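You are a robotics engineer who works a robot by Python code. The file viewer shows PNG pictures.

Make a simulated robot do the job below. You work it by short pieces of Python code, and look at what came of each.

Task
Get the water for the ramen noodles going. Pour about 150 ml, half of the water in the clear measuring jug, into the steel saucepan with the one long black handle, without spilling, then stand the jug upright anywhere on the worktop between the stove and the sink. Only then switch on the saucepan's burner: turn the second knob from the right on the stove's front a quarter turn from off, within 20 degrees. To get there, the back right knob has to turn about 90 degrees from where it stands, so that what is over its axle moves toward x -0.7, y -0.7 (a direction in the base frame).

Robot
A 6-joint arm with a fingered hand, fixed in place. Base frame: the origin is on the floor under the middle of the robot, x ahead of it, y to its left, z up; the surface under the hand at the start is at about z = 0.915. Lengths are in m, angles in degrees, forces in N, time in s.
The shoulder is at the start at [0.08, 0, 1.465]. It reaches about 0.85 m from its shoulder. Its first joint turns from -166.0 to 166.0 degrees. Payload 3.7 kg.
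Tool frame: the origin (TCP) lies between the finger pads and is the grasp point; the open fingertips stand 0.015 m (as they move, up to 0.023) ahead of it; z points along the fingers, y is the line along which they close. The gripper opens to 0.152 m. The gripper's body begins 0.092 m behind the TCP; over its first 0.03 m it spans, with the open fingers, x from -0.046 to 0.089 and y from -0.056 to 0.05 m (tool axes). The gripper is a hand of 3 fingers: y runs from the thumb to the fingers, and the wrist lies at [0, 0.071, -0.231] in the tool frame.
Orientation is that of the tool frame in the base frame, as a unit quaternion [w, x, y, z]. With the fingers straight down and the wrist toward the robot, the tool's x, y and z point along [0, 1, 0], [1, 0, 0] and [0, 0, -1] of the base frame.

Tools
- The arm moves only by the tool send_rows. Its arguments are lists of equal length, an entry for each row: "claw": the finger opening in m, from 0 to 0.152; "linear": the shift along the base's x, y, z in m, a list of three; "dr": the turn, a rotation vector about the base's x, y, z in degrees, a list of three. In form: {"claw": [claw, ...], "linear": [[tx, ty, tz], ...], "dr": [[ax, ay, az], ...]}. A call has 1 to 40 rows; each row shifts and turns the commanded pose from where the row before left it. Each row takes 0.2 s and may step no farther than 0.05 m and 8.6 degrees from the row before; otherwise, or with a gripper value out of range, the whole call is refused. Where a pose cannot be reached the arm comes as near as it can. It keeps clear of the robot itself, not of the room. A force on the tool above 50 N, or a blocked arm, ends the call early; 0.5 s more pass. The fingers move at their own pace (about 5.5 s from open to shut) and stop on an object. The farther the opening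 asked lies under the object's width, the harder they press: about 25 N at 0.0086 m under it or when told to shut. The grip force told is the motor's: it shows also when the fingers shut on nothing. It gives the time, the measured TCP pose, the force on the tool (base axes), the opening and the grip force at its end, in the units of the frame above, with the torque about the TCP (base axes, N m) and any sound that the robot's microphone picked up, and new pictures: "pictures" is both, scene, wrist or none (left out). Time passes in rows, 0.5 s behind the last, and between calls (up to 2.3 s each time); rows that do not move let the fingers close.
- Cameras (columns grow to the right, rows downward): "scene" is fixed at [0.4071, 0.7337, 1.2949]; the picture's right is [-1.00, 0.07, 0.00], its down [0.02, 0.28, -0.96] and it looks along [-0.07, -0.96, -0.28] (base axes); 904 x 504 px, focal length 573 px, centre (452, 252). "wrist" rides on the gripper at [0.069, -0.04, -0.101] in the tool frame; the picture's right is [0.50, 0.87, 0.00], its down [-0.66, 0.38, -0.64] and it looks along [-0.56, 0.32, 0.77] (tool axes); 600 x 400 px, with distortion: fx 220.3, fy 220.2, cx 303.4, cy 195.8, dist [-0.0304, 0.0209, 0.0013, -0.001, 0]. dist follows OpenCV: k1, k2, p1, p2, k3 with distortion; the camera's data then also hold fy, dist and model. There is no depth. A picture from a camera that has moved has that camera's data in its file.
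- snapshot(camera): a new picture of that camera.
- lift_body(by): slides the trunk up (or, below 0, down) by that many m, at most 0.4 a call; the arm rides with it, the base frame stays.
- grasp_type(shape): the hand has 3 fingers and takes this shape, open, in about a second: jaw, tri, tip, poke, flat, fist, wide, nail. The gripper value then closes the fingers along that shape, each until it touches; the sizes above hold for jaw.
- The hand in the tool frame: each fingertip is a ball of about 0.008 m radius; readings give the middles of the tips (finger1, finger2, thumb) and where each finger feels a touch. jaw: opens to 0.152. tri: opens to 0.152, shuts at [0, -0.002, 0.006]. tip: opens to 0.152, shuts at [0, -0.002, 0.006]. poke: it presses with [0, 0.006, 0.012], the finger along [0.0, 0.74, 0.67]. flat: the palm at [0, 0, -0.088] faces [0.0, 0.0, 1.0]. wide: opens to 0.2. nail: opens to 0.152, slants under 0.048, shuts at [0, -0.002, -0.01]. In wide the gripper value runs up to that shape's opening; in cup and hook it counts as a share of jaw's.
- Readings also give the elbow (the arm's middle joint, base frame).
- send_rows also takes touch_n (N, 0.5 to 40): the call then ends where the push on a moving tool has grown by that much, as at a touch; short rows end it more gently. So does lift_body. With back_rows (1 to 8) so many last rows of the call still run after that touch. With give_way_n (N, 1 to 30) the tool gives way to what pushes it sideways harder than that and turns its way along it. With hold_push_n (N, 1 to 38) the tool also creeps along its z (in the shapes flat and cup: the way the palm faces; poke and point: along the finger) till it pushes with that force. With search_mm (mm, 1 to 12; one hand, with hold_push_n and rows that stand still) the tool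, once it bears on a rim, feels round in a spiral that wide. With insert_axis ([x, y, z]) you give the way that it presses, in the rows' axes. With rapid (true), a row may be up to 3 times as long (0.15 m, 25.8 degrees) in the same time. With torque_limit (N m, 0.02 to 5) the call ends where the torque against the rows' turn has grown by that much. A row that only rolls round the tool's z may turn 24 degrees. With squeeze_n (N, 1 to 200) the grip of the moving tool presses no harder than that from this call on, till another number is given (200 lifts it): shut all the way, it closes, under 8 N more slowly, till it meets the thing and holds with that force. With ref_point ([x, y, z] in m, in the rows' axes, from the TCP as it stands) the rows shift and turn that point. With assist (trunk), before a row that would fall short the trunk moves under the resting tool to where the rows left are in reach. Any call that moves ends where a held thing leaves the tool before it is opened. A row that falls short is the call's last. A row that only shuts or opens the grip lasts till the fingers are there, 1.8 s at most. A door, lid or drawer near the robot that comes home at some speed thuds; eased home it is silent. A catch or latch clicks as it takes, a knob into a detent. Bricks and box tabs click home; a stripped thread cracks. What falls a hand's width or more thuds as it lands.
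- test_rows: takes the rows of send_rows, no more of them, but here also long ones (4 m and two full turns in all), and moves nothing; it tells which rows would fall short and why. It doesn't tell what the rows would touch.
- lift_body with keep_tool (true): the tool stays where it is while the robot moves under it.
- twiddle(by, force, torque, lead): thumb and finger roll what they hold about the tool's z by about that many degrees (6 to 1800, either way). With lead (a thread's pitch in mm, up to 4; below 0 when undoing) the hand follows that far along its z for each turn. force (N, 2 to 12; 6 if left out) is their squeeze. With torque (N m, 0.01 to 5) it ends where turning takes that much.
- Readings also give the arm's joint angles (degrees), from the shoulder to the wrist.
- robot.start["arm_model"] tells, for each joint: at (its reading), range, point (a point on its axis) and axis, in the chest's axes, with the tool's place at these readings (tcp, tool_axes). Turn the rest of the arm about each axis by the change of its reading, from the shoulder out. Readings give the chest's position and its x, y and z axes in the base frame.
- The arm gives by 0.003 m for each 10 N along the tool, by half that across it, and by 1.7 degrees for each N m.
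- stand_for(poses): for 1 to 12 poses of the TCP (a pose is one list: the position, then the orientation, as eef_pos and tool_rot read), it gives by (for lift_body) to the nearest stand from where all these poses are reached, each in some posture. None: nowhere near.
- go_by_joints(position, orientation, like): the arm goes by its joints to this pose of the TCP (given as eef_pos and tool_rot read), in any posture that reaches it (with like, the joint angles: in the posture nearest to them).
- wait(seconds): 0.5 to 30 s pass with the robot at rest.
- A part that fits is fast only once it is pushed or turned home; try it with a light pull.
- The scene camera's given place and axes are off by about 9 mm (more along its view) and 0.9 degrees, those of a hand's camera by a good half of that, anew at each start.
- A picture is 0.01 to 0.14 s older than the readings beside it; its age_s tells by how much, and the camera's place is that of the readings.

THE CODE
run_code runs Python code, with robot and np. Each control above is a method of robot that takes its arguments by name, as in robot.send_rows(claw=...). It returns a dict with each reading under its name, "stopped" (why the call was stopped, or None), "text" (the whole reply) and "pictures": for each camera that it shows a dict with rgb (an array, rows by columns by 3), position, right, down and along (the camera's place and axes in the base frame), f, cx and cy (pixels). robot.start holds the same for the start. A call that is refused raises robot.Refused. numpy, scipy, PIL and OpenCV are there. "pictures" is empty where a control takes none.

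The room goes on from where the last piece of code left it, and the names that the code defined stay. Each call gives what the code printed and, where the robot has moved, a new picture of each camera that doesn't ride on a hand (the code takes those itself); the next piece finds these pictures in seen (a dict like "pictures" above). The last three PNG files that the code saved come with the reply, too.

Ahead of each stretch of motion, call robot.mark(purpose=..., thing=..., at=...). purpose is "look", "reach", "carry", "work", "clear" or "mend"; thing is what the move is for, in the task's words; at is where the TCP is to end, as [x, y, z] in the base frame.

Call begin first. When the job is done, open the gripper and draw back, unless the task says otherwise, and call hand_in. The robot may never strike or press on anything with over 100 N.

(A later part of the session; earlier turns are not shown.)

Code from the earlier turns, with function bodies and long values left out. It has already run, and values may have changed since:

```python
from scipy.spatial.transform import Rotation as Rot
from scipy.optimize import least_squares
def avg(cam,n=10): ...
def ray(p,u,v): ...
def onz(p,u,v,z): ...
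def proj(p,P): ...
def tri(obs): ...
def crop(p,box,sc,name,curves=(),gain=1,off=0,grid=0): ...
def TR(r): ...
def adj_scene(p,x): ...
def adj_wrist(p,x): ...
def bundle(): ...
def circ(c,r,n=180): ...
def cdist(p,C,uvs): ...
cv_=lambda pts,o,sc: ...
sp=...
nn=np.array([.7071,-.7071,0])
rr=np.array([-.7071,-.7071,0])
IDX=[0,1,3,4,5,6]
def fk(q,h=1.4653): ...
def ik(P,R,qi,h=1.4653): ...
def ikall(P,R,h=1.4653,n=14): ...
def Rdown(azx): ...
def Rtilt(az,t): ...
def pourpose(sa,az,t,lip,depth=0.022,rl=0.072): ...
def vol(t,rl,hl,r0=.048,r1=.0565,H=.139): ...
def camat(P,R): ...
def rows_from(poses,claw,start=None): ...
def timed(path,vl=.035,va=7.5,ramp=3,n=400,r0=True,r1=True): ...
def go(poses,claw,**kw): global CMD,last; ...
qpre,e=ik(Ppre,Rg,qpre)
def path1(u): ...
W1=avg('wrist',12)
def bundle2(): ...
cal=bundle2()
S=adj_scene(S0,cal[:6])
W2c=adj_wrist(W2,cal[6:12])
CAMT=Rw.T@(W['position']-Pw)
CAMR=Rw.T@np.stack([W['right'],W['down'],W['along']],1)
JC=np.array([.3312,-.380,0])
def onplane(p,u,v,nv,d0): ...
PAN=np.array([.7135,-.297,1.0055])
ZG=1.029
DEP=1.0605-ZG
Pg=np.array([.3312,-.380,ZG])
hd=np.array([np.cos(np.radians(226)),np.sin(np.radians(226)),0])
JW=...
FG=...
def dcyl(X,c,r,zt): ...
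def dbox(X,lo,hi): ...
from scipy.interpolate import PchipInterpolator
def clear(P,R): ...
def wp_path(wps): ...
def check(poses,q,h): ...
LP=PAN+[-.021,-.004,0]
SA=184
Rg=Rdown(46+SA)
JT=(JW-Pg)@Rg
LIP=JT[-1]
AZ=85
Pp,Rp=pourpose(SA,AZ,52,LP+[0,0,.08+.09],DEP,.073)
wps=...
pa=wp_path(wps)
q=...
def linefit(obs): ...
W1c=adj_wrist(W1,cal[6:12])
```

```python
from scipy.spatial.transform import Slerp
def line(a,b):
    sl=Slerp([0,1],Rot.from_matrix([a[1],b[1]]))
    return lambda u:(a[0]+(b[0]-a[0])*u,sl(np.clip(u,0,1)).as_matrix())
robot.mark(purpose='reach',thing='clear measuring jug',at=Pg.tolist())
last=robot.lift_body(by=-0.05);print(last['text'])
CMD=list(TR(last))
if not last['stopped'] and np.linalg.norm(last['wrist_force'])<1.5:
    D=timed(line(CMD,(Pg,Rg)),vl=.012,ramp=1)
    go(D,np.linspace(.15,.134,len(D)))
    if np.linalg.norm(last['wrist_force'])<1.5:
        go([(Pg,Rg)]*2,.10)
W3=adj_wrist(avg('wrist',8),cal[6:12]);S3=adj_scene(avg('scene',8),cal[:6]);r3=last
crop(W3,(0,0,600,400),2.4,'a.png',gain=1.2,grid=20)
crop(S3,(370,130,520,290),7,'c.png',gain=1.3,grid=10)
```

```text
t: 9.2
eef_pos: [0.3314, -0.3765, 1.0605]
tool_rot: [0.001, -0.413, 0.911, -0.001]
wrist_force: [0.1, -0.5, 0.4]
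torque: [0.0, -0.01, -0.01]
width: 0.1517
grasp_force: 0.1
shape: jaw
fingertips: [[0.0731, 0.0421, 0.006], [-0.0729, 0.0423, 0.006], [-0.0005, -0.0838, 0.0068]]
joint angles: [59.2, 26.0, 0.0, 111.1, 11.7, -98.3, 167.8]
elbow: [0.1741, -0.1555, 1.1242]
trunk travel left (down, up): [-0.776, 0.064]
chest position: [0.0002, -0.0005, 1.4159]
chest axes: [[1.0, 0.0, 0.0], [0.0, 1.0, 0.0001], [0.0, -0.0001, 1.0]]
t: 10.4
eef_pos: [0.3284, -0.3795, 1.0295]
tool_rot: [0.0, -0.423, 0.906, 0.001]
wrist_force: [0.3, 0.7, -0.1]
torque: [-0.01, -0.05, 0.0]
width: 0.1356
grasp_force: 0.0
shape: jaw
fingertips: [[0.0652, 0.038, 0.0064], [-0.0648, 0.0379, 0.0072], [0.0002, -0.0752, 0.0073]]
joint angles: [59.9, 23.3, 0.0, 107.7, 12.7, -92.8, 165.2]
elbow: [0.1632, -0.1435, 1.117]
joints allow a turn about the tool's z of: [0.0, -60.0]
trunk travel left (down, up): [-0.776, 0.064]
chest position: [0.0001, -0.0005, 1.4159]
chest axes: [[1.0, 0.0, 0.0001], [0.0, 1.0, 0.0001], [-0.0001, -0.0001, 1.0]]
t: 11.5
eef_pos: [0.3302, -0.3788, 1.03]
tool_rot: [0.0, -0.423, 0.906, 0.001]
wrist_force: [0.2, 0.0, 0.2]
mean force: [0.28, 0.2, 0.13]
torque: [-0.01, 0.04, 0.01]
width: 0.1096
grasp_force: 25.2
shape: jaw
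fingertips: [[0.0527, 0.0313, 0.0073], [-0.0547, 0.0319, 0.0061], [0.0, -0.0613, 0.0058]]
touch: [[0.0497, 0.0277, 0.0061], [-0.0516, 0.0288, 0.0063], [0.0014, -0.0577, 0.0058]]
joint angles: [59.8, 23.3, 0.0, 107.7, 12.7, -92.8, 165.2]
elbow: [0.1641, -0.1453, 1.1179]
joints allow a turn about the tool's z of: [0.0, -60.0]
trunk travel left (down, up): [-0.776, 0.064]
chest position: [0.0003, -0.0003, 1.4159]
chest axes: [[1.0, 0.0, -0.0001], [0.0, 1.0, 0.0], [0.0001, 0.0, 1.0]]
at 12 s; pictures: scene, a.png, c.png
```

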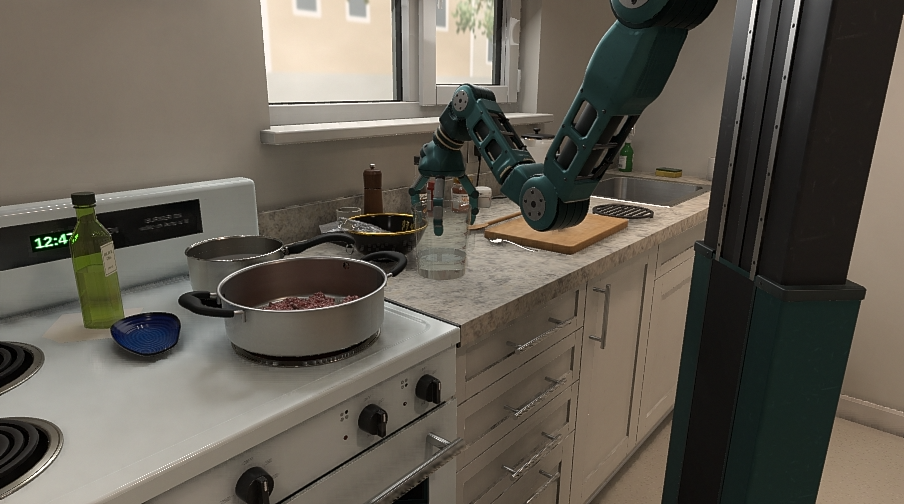

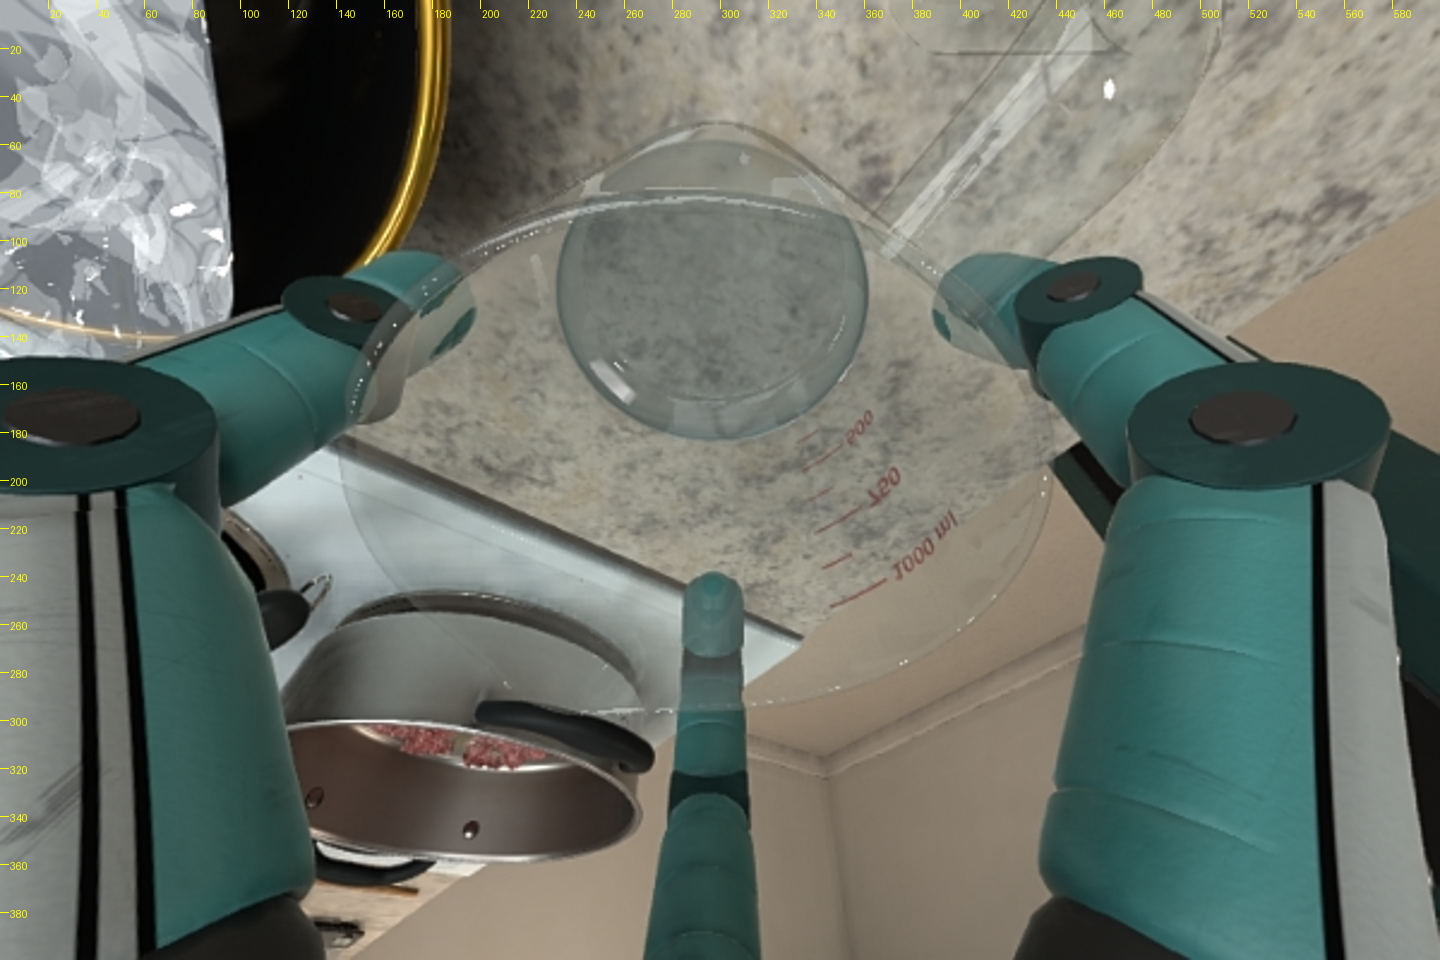

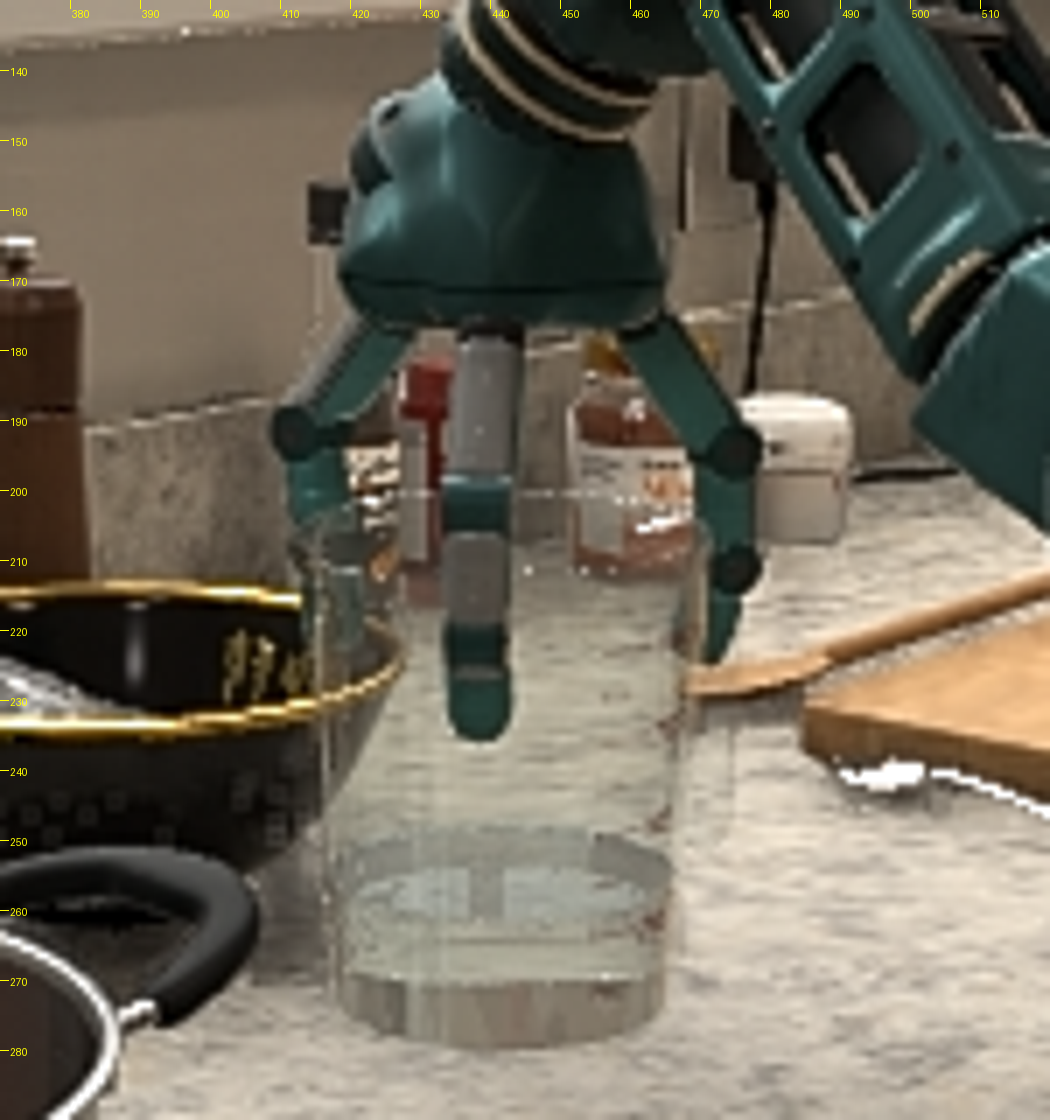

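```python
robot.mark(purpose='carry',thing='clear measuring jug',at=(Pp-[0,0,.09]).tolist())
U1=0.10
L=timed(lambda u:pa(u*U1),vl=.015,ramp=2)
go(L+[L[-1]]*3,.10)
W4=adj_wrist(avg('wrist',8),cal[6:12]);S4=adj_scene(avg('scene',8),cal[:6]);r4=last
crop(W4,(0,0,600,400),2.4,'a.png',gain=1.2,grid=20)
crop(S4,(370,130,520,290),7,'c.png',gain=1.3,grid=10)
```

```text
t: 14.5
eef_pos: [0.3317, -0.3775, 1.078]
tool_rot: [-0.002, -0.455, 0.89, 0.002]
wrist_force: [-0.5, 0.0, -4.7]
mean force: [-0.05, -0.19, -4.4]
torque: [-0.03, -0.02, 0.04]
width: 0.1087
grasp_force: 24.9
shape: jaw
fingertips: [[0.0527, 0.0313, 0.0073], [-0.0547, 0.0319, 0.0061], [0.0, -0.0613, 0.0058]]
touch: [[0.0495, 0.0288, 0.0058], [-0.05, 0.0283, 0.0062], [0.0011, -0.0572, 0.0054]]
joint angles: [59.9, 28.2, 0.0, 111.5, 15.5, -102.1, 164.2]
elbow: [0.1762, -0.1665, 1.1339]
joints allow a turn about the tool's z of: [10.0, -40.0]
trunk travel left (down, up): [-0.776, 0.064]
chest position: [0.001, -0.0009, 1.4155]
chest axes: [[1.0, 0.0, -0.0004], [0.0, 1.0, 0.0006], [0.0004, -0.0006, 1.0]]
at 15 s; pictures: scene, a.png, c.png
```

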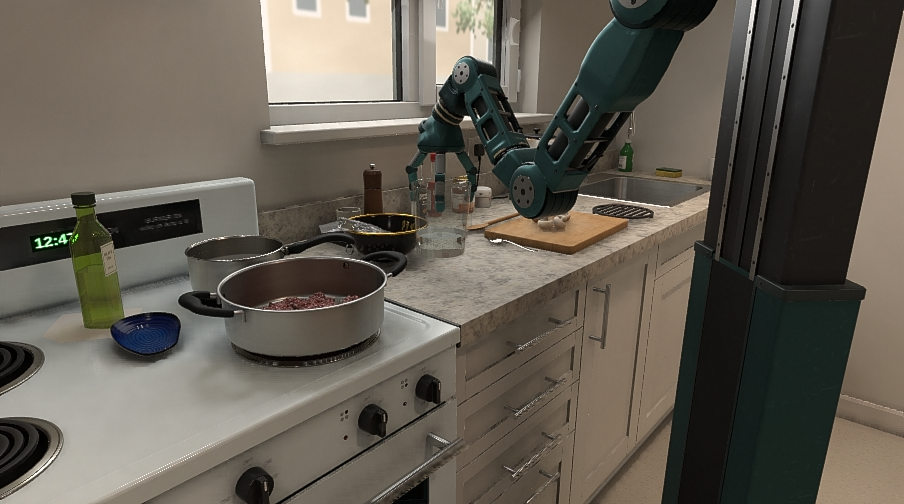

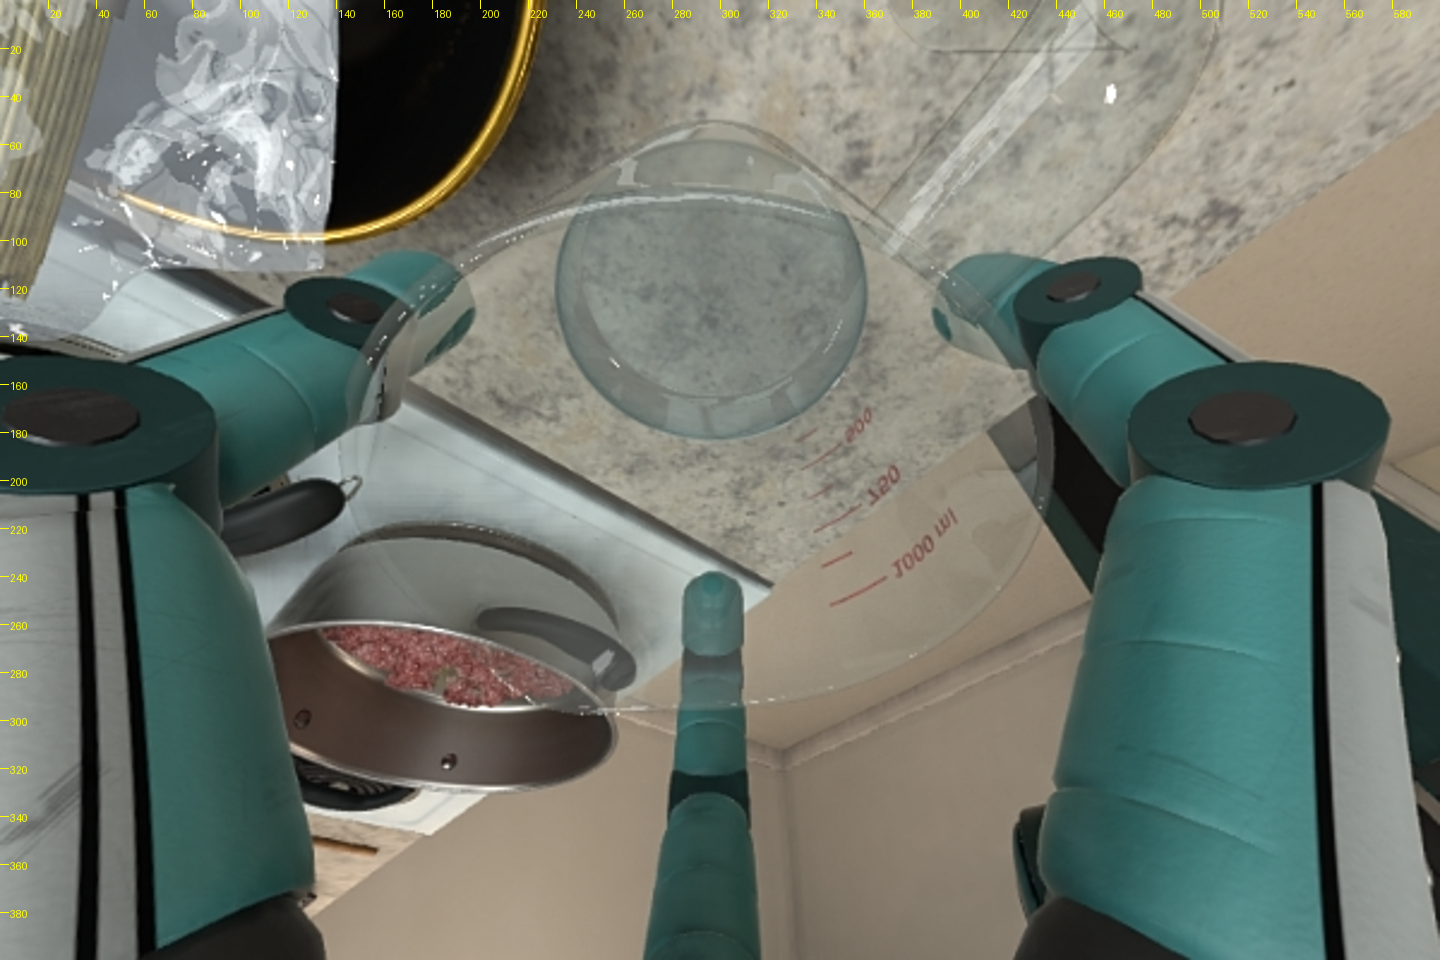

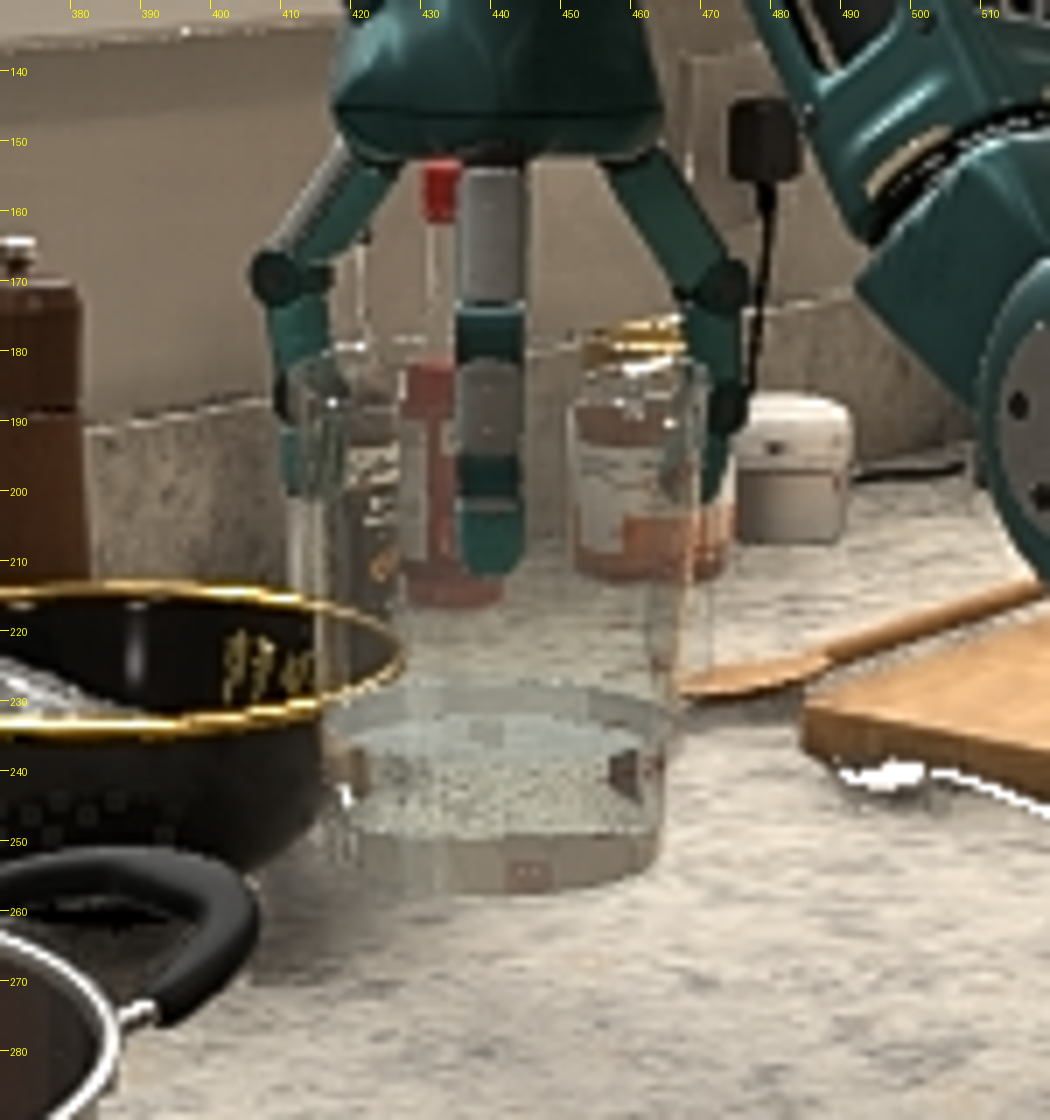

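```python
Pp,Rp=pourpose(SA,AZ,50,LP+[0,0,.085+.09],DEP,.073)
wps2=[[*CMD[0],50.3,0.1],[.37,-.368,1.145,58,4],[.46,-.355,1.195,68,18],[.57,-.355,1.212,78,35],[*Pp,AZ,50]]
pa2=wp_path(wps2)
C=timed(pa2,vl=.022,va=4,ramp=4)
print(len(C),min(min(clear(*c).values()) for c in C))
t_=robot.test_rows(**rows_from(C,.10))['text'];print(t_)
if t_.startswith('every row'):
    go(C,.10)
    W5=adj_wrist(avg('wrist',8),cal[6:12]);S5=adj_scene(avg('scene',8),cal[:6]);r5=last
    P,R=TR(last);lip=P+R@LIP;print('lip',lip)
    cur=[(circ(PAN,.0825,48),'red'),(np.array([lip,[lip[0],lip[1],PAN[2]]]),'lime')]
    crop(W5,(0,0,600,400),2.6,'a.png',gain=1.2,grid=20,curves=cur)
    crop(S5,(110,40,370,300),4.5,'c.png',gain=1.3,grid=10,curves=cur)
```

```text
23 0.01847279599084587
every row is in reach
fingertips at the last pose, as now bent (base frame): [[0.655, -0.41, 1.254], [0.652, -0.34, 1.173], [0.747, -0.379, 1.209]]
t: 19.8
eef_pos: [0.6864, -0.3716, 1.2168]
tool_rot: [-0.321, -0.638, 0.646, -0.271]
wrist_force: [-1.0, 0.4, -4.2]
torque: [0.23, 0.05, 0.0]
width: 0.1088
grasp_force: 24.5
shape: jaw
fingertips: [[0.0527, 0.0313, 0.0073], [-0.0547, 0.0319, 0.0061], [0.0004, -0.063, 0.0058]]
touch: [[0.0497, 0.0278, 0.0056], [-0.0504, 0.0292, 0.0056], [0.0011, -0.0571, 0.0051]]
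joint angles: [19.3, 66.2, 0.0, 44.7, -26.3, -58.9, 145.3]
elbow: [0.3876, -0.1072, 1.3107]
joints allow a turn about the tool's z of: [20.0, -30.0]
trunk travel left (down, up): [-0.776, 0.064]
chest position: [0.0014, -0.0009, 1.4155]
chest axes: [[1.0, 0.0, -0.0007], [0.0, 1.0, 0.0006], [0.0007, -0.0006, 1.0]]
lip [ 0.6922 -0.3006  1.1816]
at 21 s; pictures: scene, a.png, c.png
```

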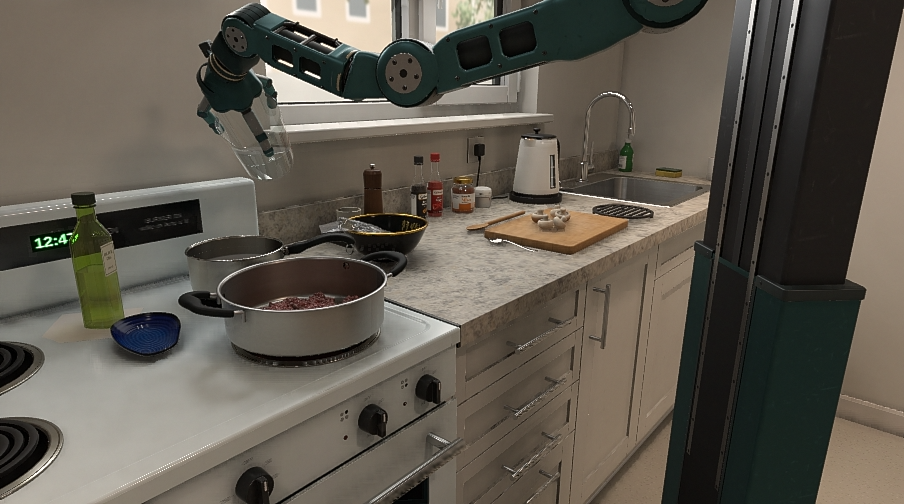

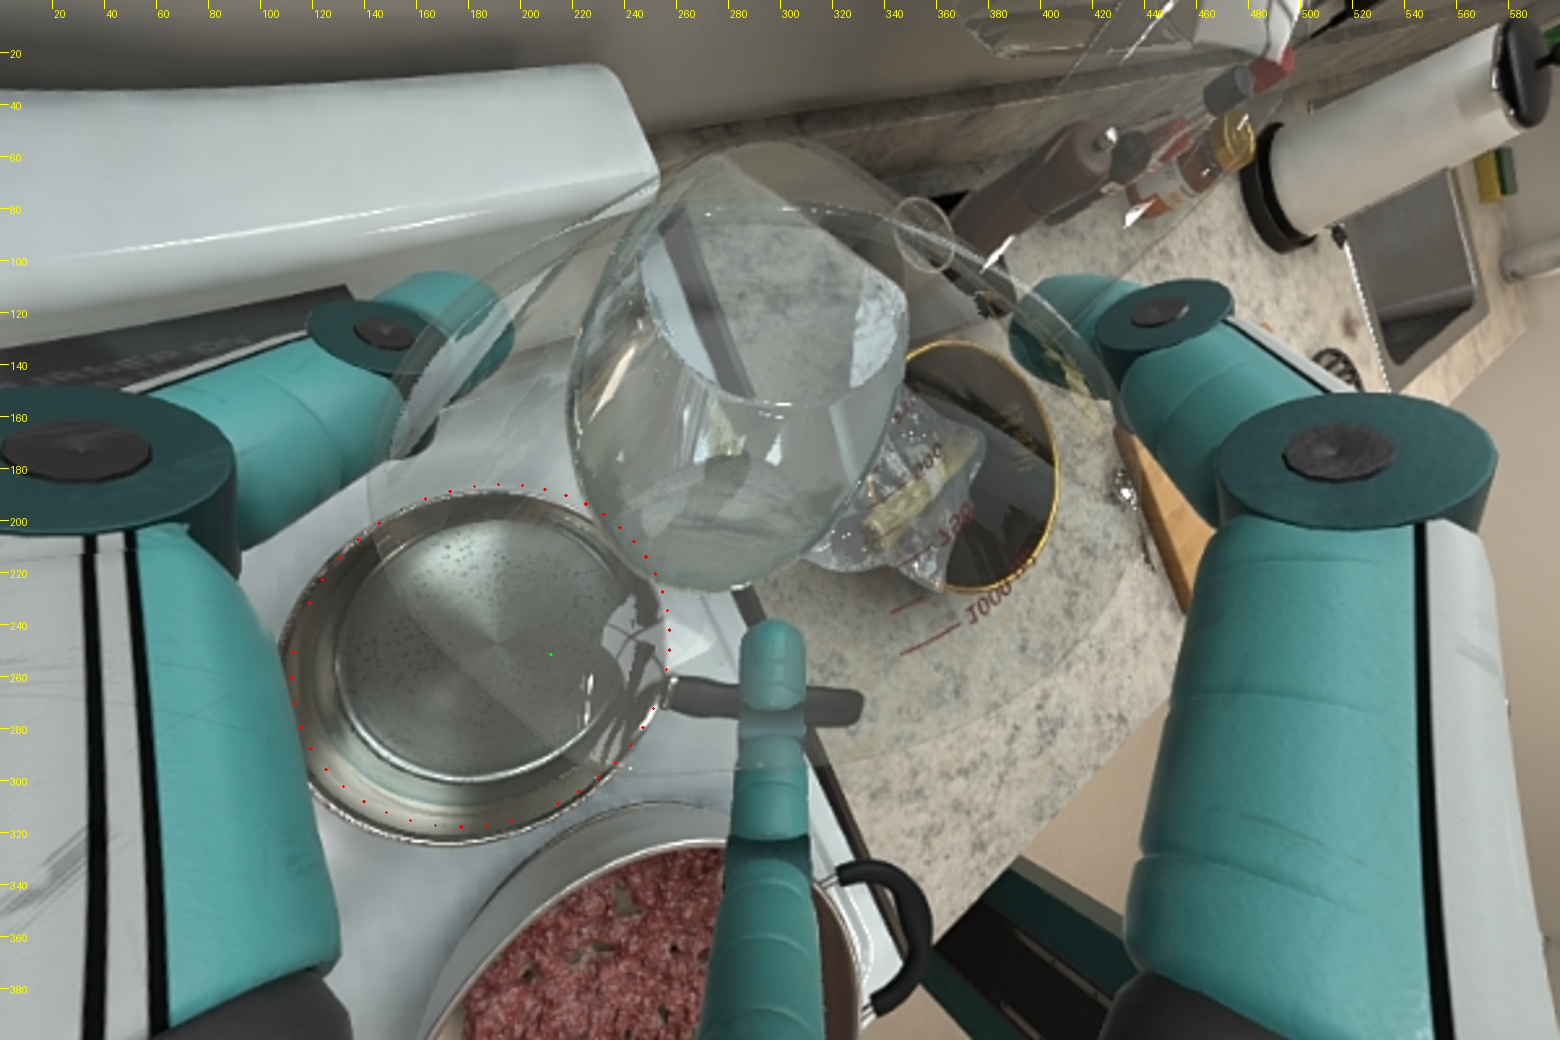

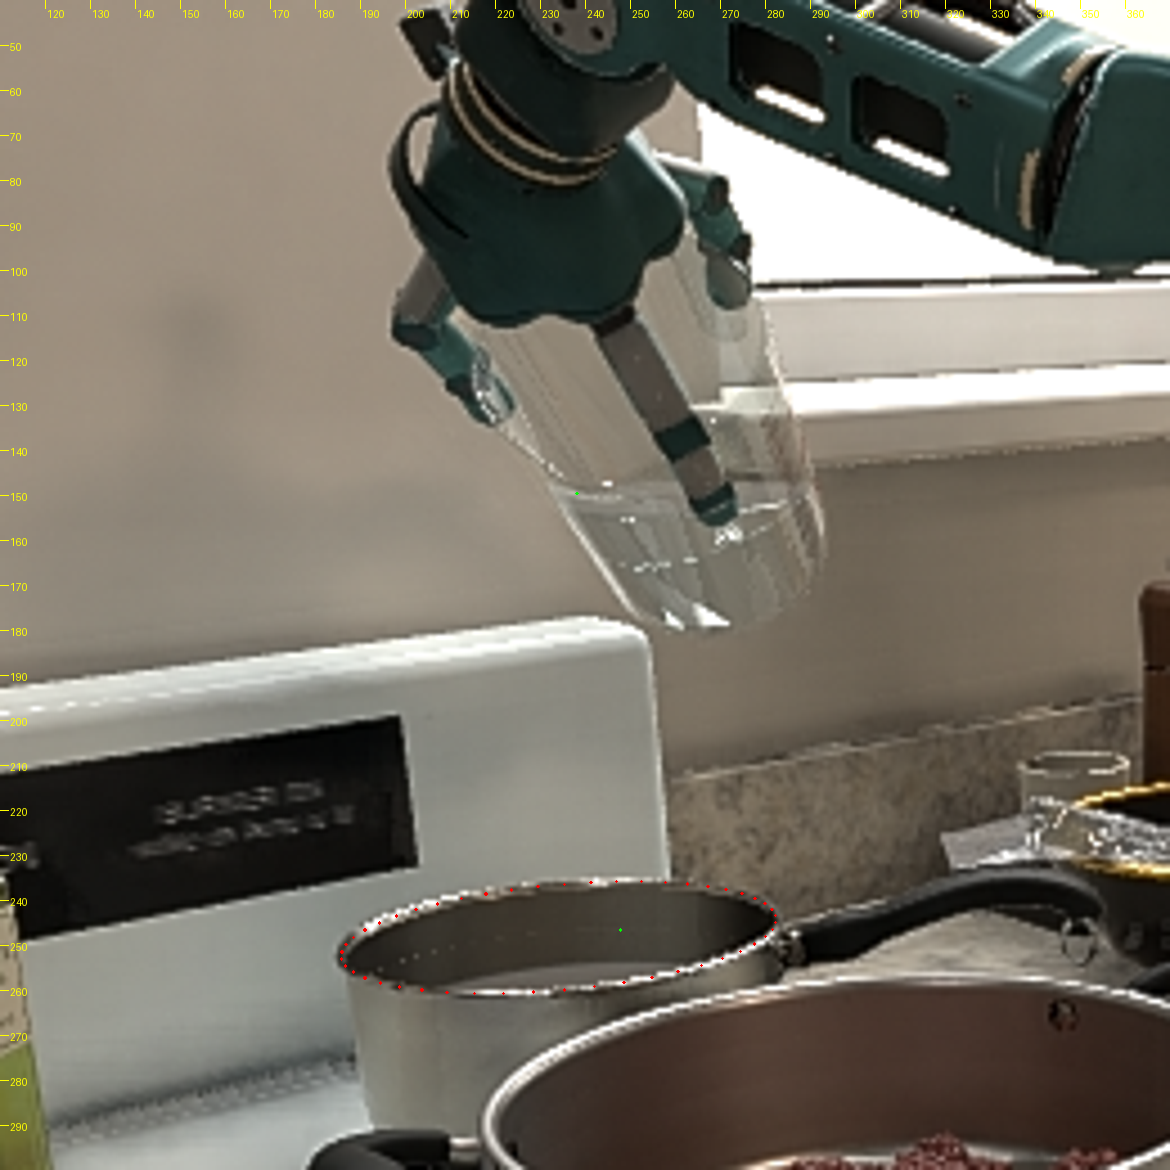

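```python
pw=cv_([(281,680),(300,600),(370,528),(480,492),(570,503),(600,783),(520,833),(440,844),(370,830),(310,785)],(0,0),2.6)
o=least_squares(lambda x:np.r_[cdist(S,circ(x[:3],x[3]),sp),cdist(W5,circ(x[:3],x[3]),pw)],[*PAN,.0825],x_scale=.01);print(o.x,np.round(o.fun,1));PAN=o.x[:3]
for a,b in[((253,181),(660,185)),((198.8,199),(345,285))]:
    X,e=tri([(S,*a),(W5,b[0]/2.6,b[1]/2.6)]);print(X,e,X@nn,X@rr)
print(clear(CMD[0]-[0,0,.09],CMD[1]))
P,R=TR(r5);P3,R3=TR(r3)
jr=(circ([*JC[:2],1.0605],.0586,48)-P3)@R3;jb=(circ([*JC[:2],.9214],.0484,36)-P3)@R3;l3=(JC-hd*.073+[0,0,1.0605]-P3)@R3
crop(W3,(120,30,460,320),3.6,'a.png',gain=1.4,off=20,grid=20,curves=[(P3+np.vstack([jr,jb])@R3.T,'red'),(P3+R3@l3,'lime')])
crop(W5,(120,30,460,320),3.6,'b.png',gain=1.4,off=20,grid=20,curves=[(P+np.vstack([jr,jb])@R.T,'red'),(P+R@l3,'lime')])
print(l3,LIP)
```

```text
[ 0.7143 -0.2916  1.0067  0.0841] [-2.5 -0.5  0.  -0.1 -0.1 -0.8 -1.   0.7  0.3 -0.3 -0.3 -0.4 -0.7 -1.  -1.1  1.1  0.7 -0.3  0.6 -1.3  0.3  0.3  1.   0.8]
[ 0.7271 -0.5084  1.0927] [np.float64(0.0018566185268337602), np.float64(0.0018566185268336234)] 0.8736335024307051 -0.15464338608710593
[ 0.8119 -0.4176  1.0733] [np.float64(0.0020739340809059394), np.float64(0.0020739340809057508)] 0.8693866884064652 -0.27878016014588813
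{'pan': np.float64(0.03766215796220351), 'hdl': np.float64(0.06427424210516941), 'panel': np.float64(0.022469644158339963), 'sill': np.float64(0.04863096415849653), 'bowl': np.float64(0.045433273090174156), 'pot': np.float64(0.12411072259774134)}
[-0.0726 -0.0066 -0.0305] [-0.0728 -0.0051 -0.0315]
at 21 s; pictures: a.png, b.png
```

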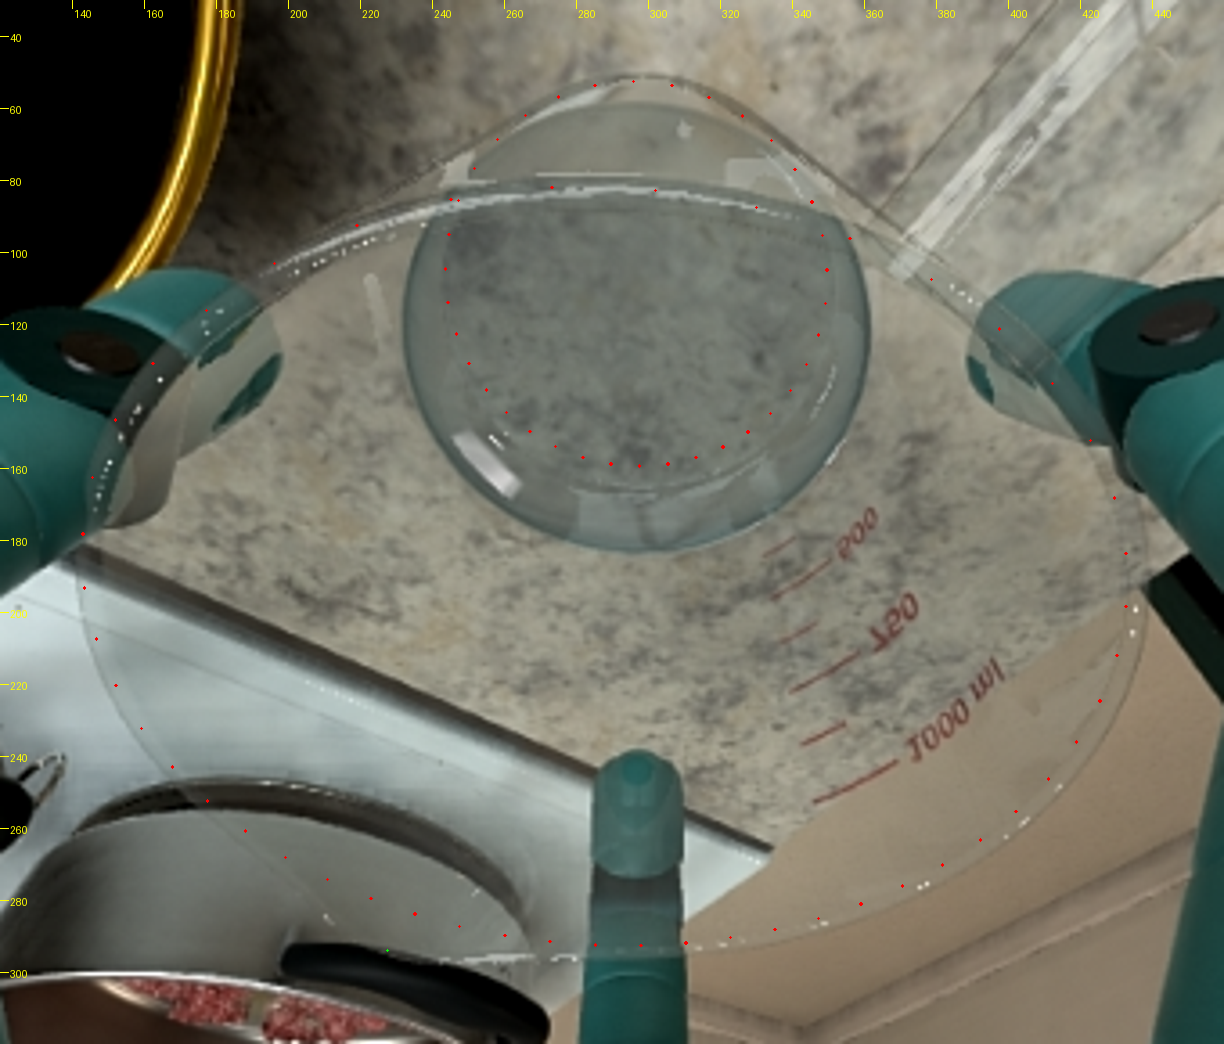

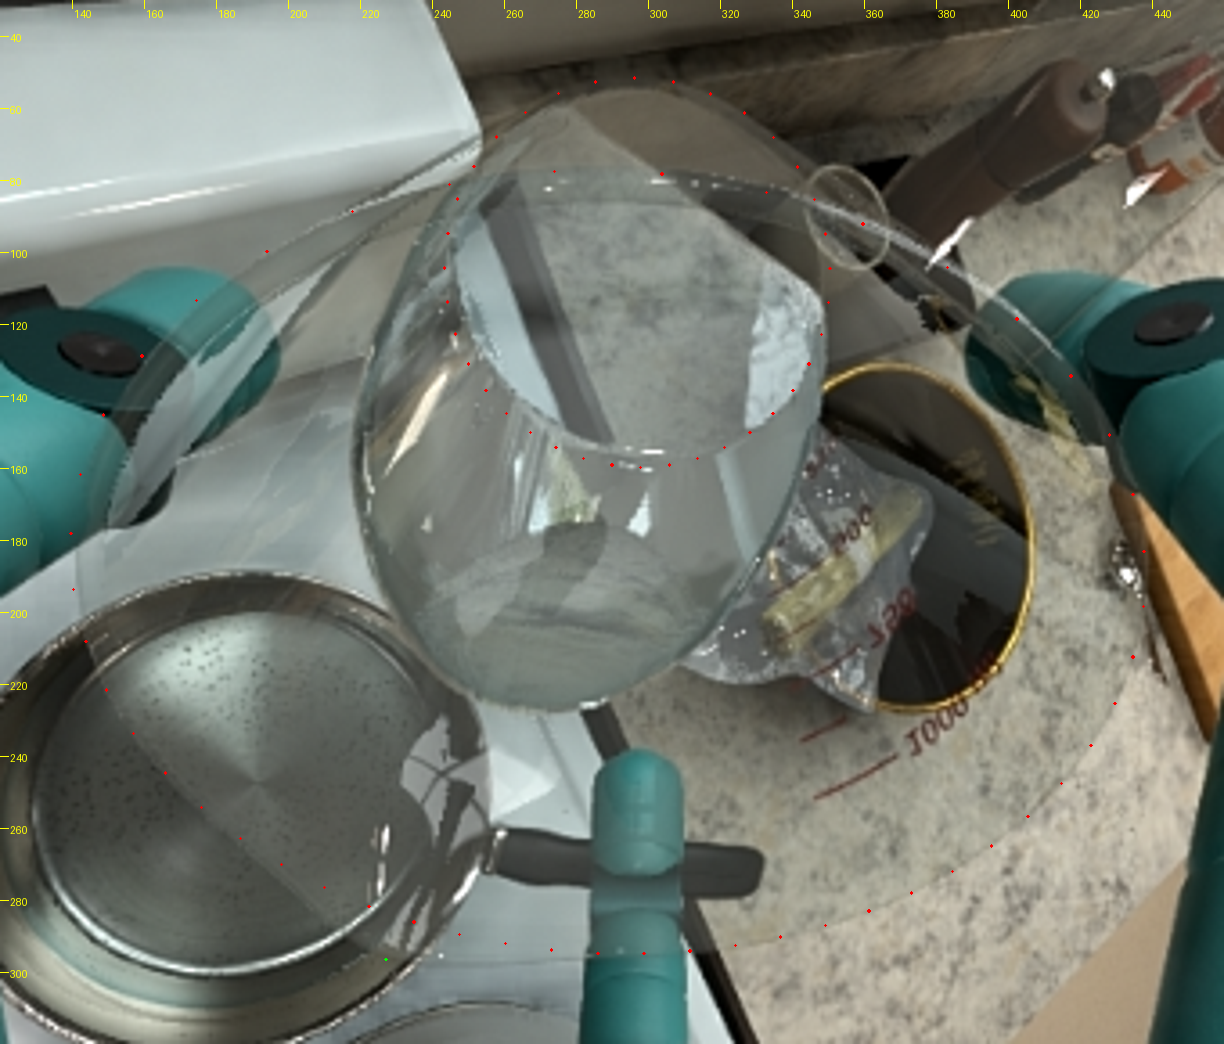

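```python
LP=np.array([.694,-.297,1.0067])
def pp(t):return pourpose(SA,AZ,t,LP+[0,0,np.interp(t,[50,56,60,65,70,76],[.083,.067,.058,.05,.044,.04])],DEP,.073)
for t in(50,56,60,65,70,76):print(t,{k:round(float(v),3) for k,v in clear(*pp(t)).items() if v<.05})
robot.mark(purpose='carry',thing='clear measuring jug',at=pp(56)[0].tolist())
last=robot.lift_body(by=-0.09);print(last['text'])
CMD=[CMD[0]-[0,0,.09],CMD[1]]
def look(tag=''):
    global Wn,Sn
    Wn=adj_wrist(avg('wrist',4),cal[6:12]);Sn=adj_scene(avg('scene',4),cal[:6])
    crop(Wn,(40,40,440,390),3,'a.png',gain=1.3,off=10,grid=20)
    crop(Sn,(150,110,330,300),5,'c.png',gain=1.4,grid=10)
if not last['stopped']:
    robot.mark(purpose='work',thing='pour water from the clear measuring jug into the steel saucepan',at=pp(68)[0].tolist())
    go([pp(t) for t in(51,52.5,54,55.3,56)]+[pp(56)]*12,.10);T=56
    look()
```

```text
50 {'pan': 0.034, 'panel': 0.024, 'bowl': 0.047}
56 {'pan': 0.032, 'panel': 0.023, 'bowl': 0.046}
60 {'pan': 0.031, 'hdl': 0.047, 'panel': 0.024, 'bowl': 0.047}
65 {'pan': 0.032, 'hdl': 0.043, 'panel': 0.024, 'bowl': 0.049}
70 {'pan': 0.033, 'hdl': 0.041, 'panel': 0.026}
76 {'pan': 0.038, 'hdl': 0.042, 'panel': 0.029}
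t: 22.6
eef_pos: [0.685, -0.3704, 1.127]
tool_rot: [-0.321, -0.637, 0.646, -0.272]
wrist_force: [0.6, -0.6, -4.8]
torque: [0.18, -0.02, 0.04]
width: 0.1085
grasp_force: 24.9
shape: jaw
fingertips: [[0.0527, 0.0313, 0.0073], [-0.0547, 0.0319, 0.0061], [-0.0004, -0.0618, 0.0056]]
touch: [[0.0491, 0.0286, 0.0061], [-0.0506, 0.0293, 0.0057], [0.0006, -0.0569, 0.0046]]
joint angles: [19.2, 66.0, 0.0, 45.2, -26.3, -59.1, 145.2]
elbow: [0.3881, -0.1106, 1.2151]
trunk travel left (down, up): [-0.686, 0.154]
chest position: [0.0003, -0.0007, 1.3252]
chest axes: [[1.0, 0.0, -0.0005], [0.0, 1.0, 0.0005], [0.0005, -0.0005, 1.0]]
t: 27.5
eef_pos: [0.6882, -0.364, 1.1145]
tool_rot: [-0.359, -0.62, 0.629, -0.301]
wrist_force: [-0.1, 0.3, -5.6]
mean force: [0.02, -0.05, -4.51]
torque: [0.2, 0.0, -0.02]
width: 0.1086
grasp_force: 24.9
shape: jaw
fingertips: [[0.0527, 0.0313, 0.0073], [-0.0547, 0.0319, 0.0061], [-0.0004, -0.0618, 0.0056]]
touch: [[0.0488, 0.0281, 0.0061], [-0.0508, 0.0284, 0.0059], [0.0006, -0.0568, 0.0046]]
joint angles: [17.0, 63.1, 0.0, 45.2, -34.3, -55.6, 147.8]
elbow: [0.3848, -0.0924, 1.2022]
joints allow a turn about the tool's z of: [10.0, -40.0]
trunk travel left (down, up): [-0.686, 0.154]
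chest position: [0.0005, -0.0007, 1.3253]
chest axes: [[1.0, 0.0, -0.0008], [0.0, 1.0, 0.0005], [0.0008, -0.0005, 1.0]]
at 28 s; pictures: scene, a.png, c.png
```

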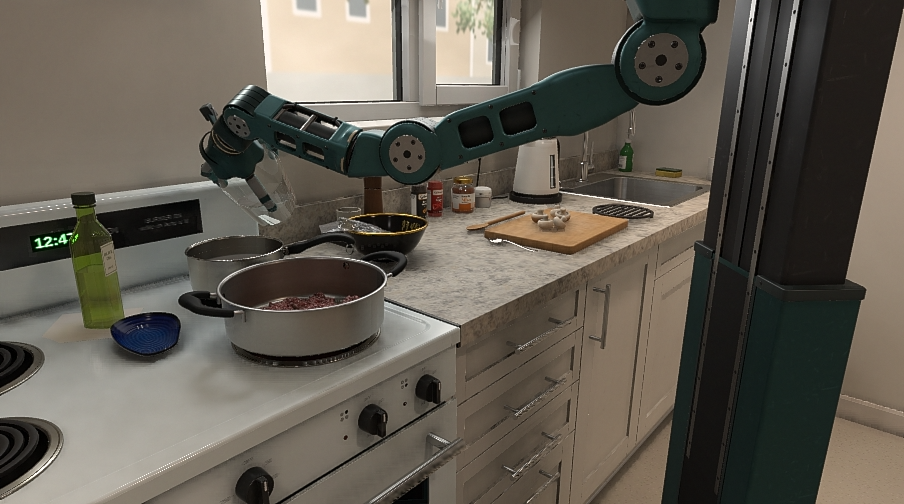

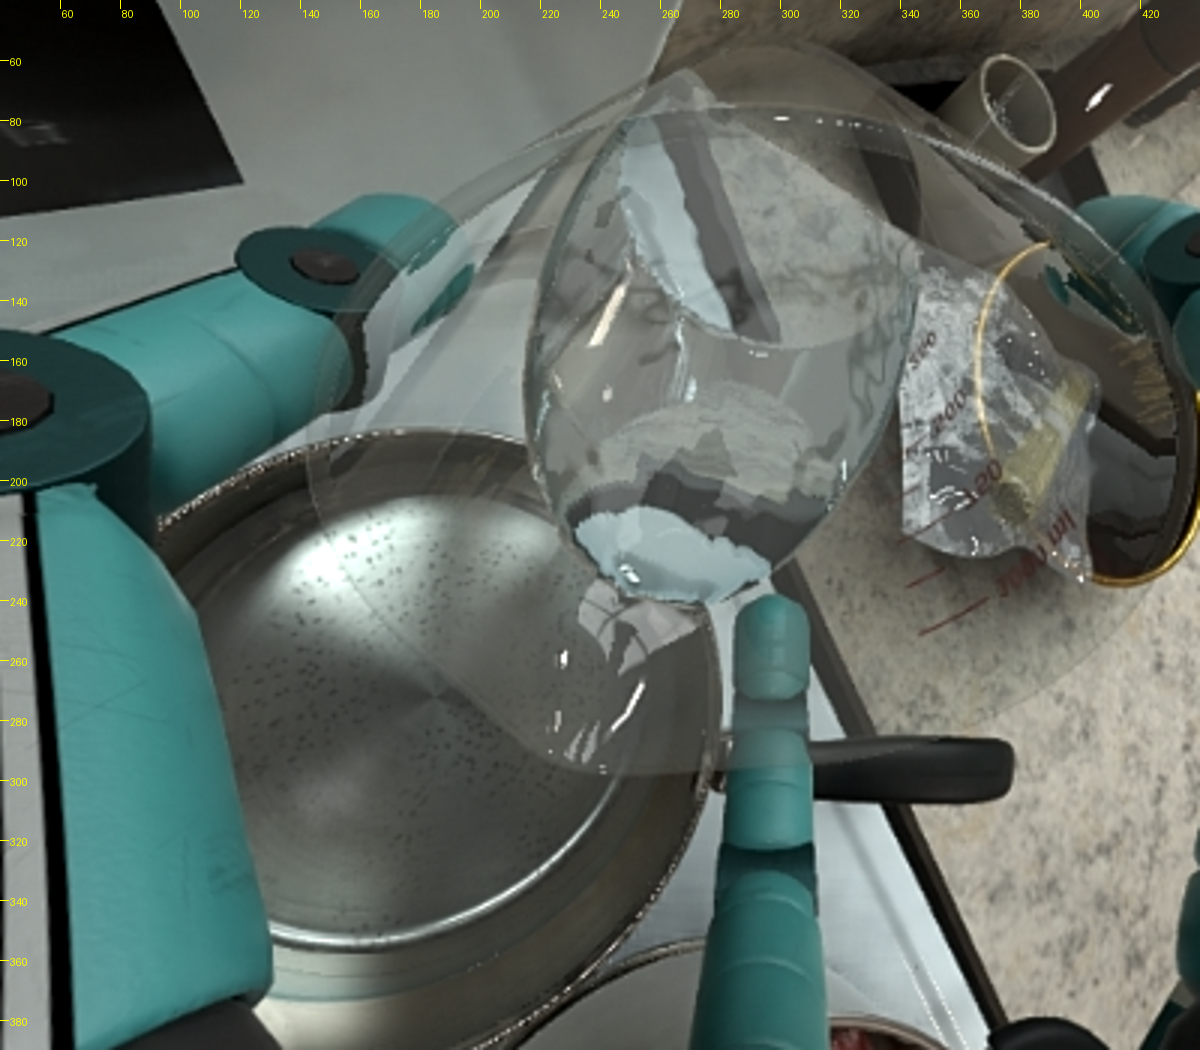

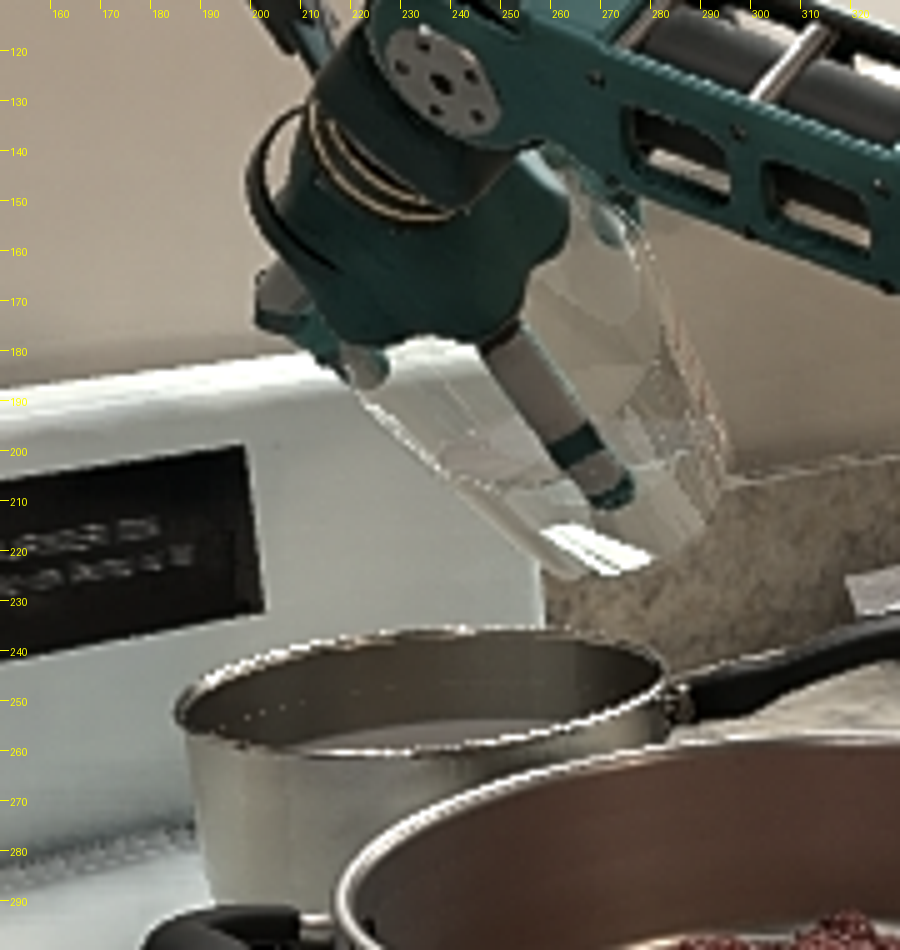

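```python
W6=Wn;r6=last
JB=(np.array([*JC[:2],.9214])-P3)@R3;JA=np.array([0,0,1.])@R3
rin=lambda h:.0484+(.0504-.0484)/.0381*h
def jugframe(p,rv):
    R=np.stack([p['right'],p['down'],p['along']],1)@CAMR.T;P=p['position']-R@CAMT
    Q=Rot.from_rotvec([rv[0],rv[1],0]).as_matrix();piv=np.array([0,0,.006])
    return P+R@(piv+Q@(JB-piv)),R@Q@JA,P+R@(piv+Q@(l3-piv))
def outline(B,A,zw):
    e1=np.array([0,0,-1.])+A*A[2];e1/=np.linalg.norm(e1);e2=np.cross(A,e1);a=np.linspace(0,2*np.pi,120,endpoint=False)
    E=np.outer(np.cos(a),e1)+np.outer(np.sin(a),e2);k=rin(1)-rin(0)
    h=np.clip((zw-B[2]-rin(0)*E[:,2])/(A[2]+k*E[:,2]),0,.139);return B+np.outer(h,A)+E*rin(h)[:,None]
def volume(B,A,zw):
    h=np.linspace(0,.139,500);r=rin(h);c=np.clip((B[2]+A[2]*h-zw)/np.hypot(*A[:2])/r,-1,1);return (r*r*(np.arccos(c)-c*np.sqrt(1-c*c))).mean()*.139e6
def fitw(p,uv,rv=None):
    def f(x):
        B,A,_=jugframe(p,x[1:] if rv is None else rv);return np.r_[cdist(p,outline(B,A,B[2]+x[0]),uv),x[1:]*3]
    o=least_squares(f,[.015,0,0],x_scale=.01);B,A,lip=jugframe(p,o.x[1:] if rv is None else rv)
    print('tilt',np.degrees(np.arccos(A[2])),'rv',np.degrees(o.x[1:]),'vol',volume(B,A,B[2]+o.x[0]),'lip above water',lip[2]-B[2]-o.x[0],np.round(o.fun,1));return outline(B,A,B[2]+o.x[0])
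uv6=cv_([(620,125),(570,205),(540,290),(527,380),(535,470),(570,545),(620,590),(700,603),(770,570),(830,505),(880,420),(912,310)],(40,40),3)
fitw(W6,uv6);fitw(W6,uv6,[0,0])
uv5=cv_([(440,215),(385,320),(357,430),(368,550),(420,650),(500,705),(570,710),(660,672),(740,590),(795,480),(823,360)],(120,30),3.6)
fitw(W5,uv5);fitw(W5,uv5,[0,0]);
```

```text
tilt 57.077544821086335 rv [-1.3767  0.9802] vol 262.1188608985623 lip above water 1.9223171759124788e-05 [-1.1 -0.6 -0.7 -0.8 -0.9 -1.5 -0.3  2.4  2.2  0.3 -0.7 -2.6 -0.1  0.1]
tilt 55.97902138268694 rv [0. 0.] vol 270.05515389177293 lip above water 0.001356244250941066 [-3.5 -2.9 -2.5 -1.9 -1.2 -1.1  0.2  2.4  2.2  0.5  0.1 -0.7  0.   0. ]
tilt 46.40537709567957 rv [-2.0818 -3.6358] vol 291.80273894173746 lip above water 0.01820948837454476 [-0.5 -1.7 -1.2 -1.3 -0.4  1.7  2.   0.8 -1.1 -2.4 -1.1 -0.1 -0.2]
tilt 49.82525445814034 rv [0. 0.] vol 276.68497132594905 lip above water 0.012715903490242167 [-5.2 -3.9 -1.9 -1.6 -1.1  0.9  1.9  2.   1.1 -0.2 -0.4  0.   0. ]
at 28 s; pictures: none, as the robot has not moved
```

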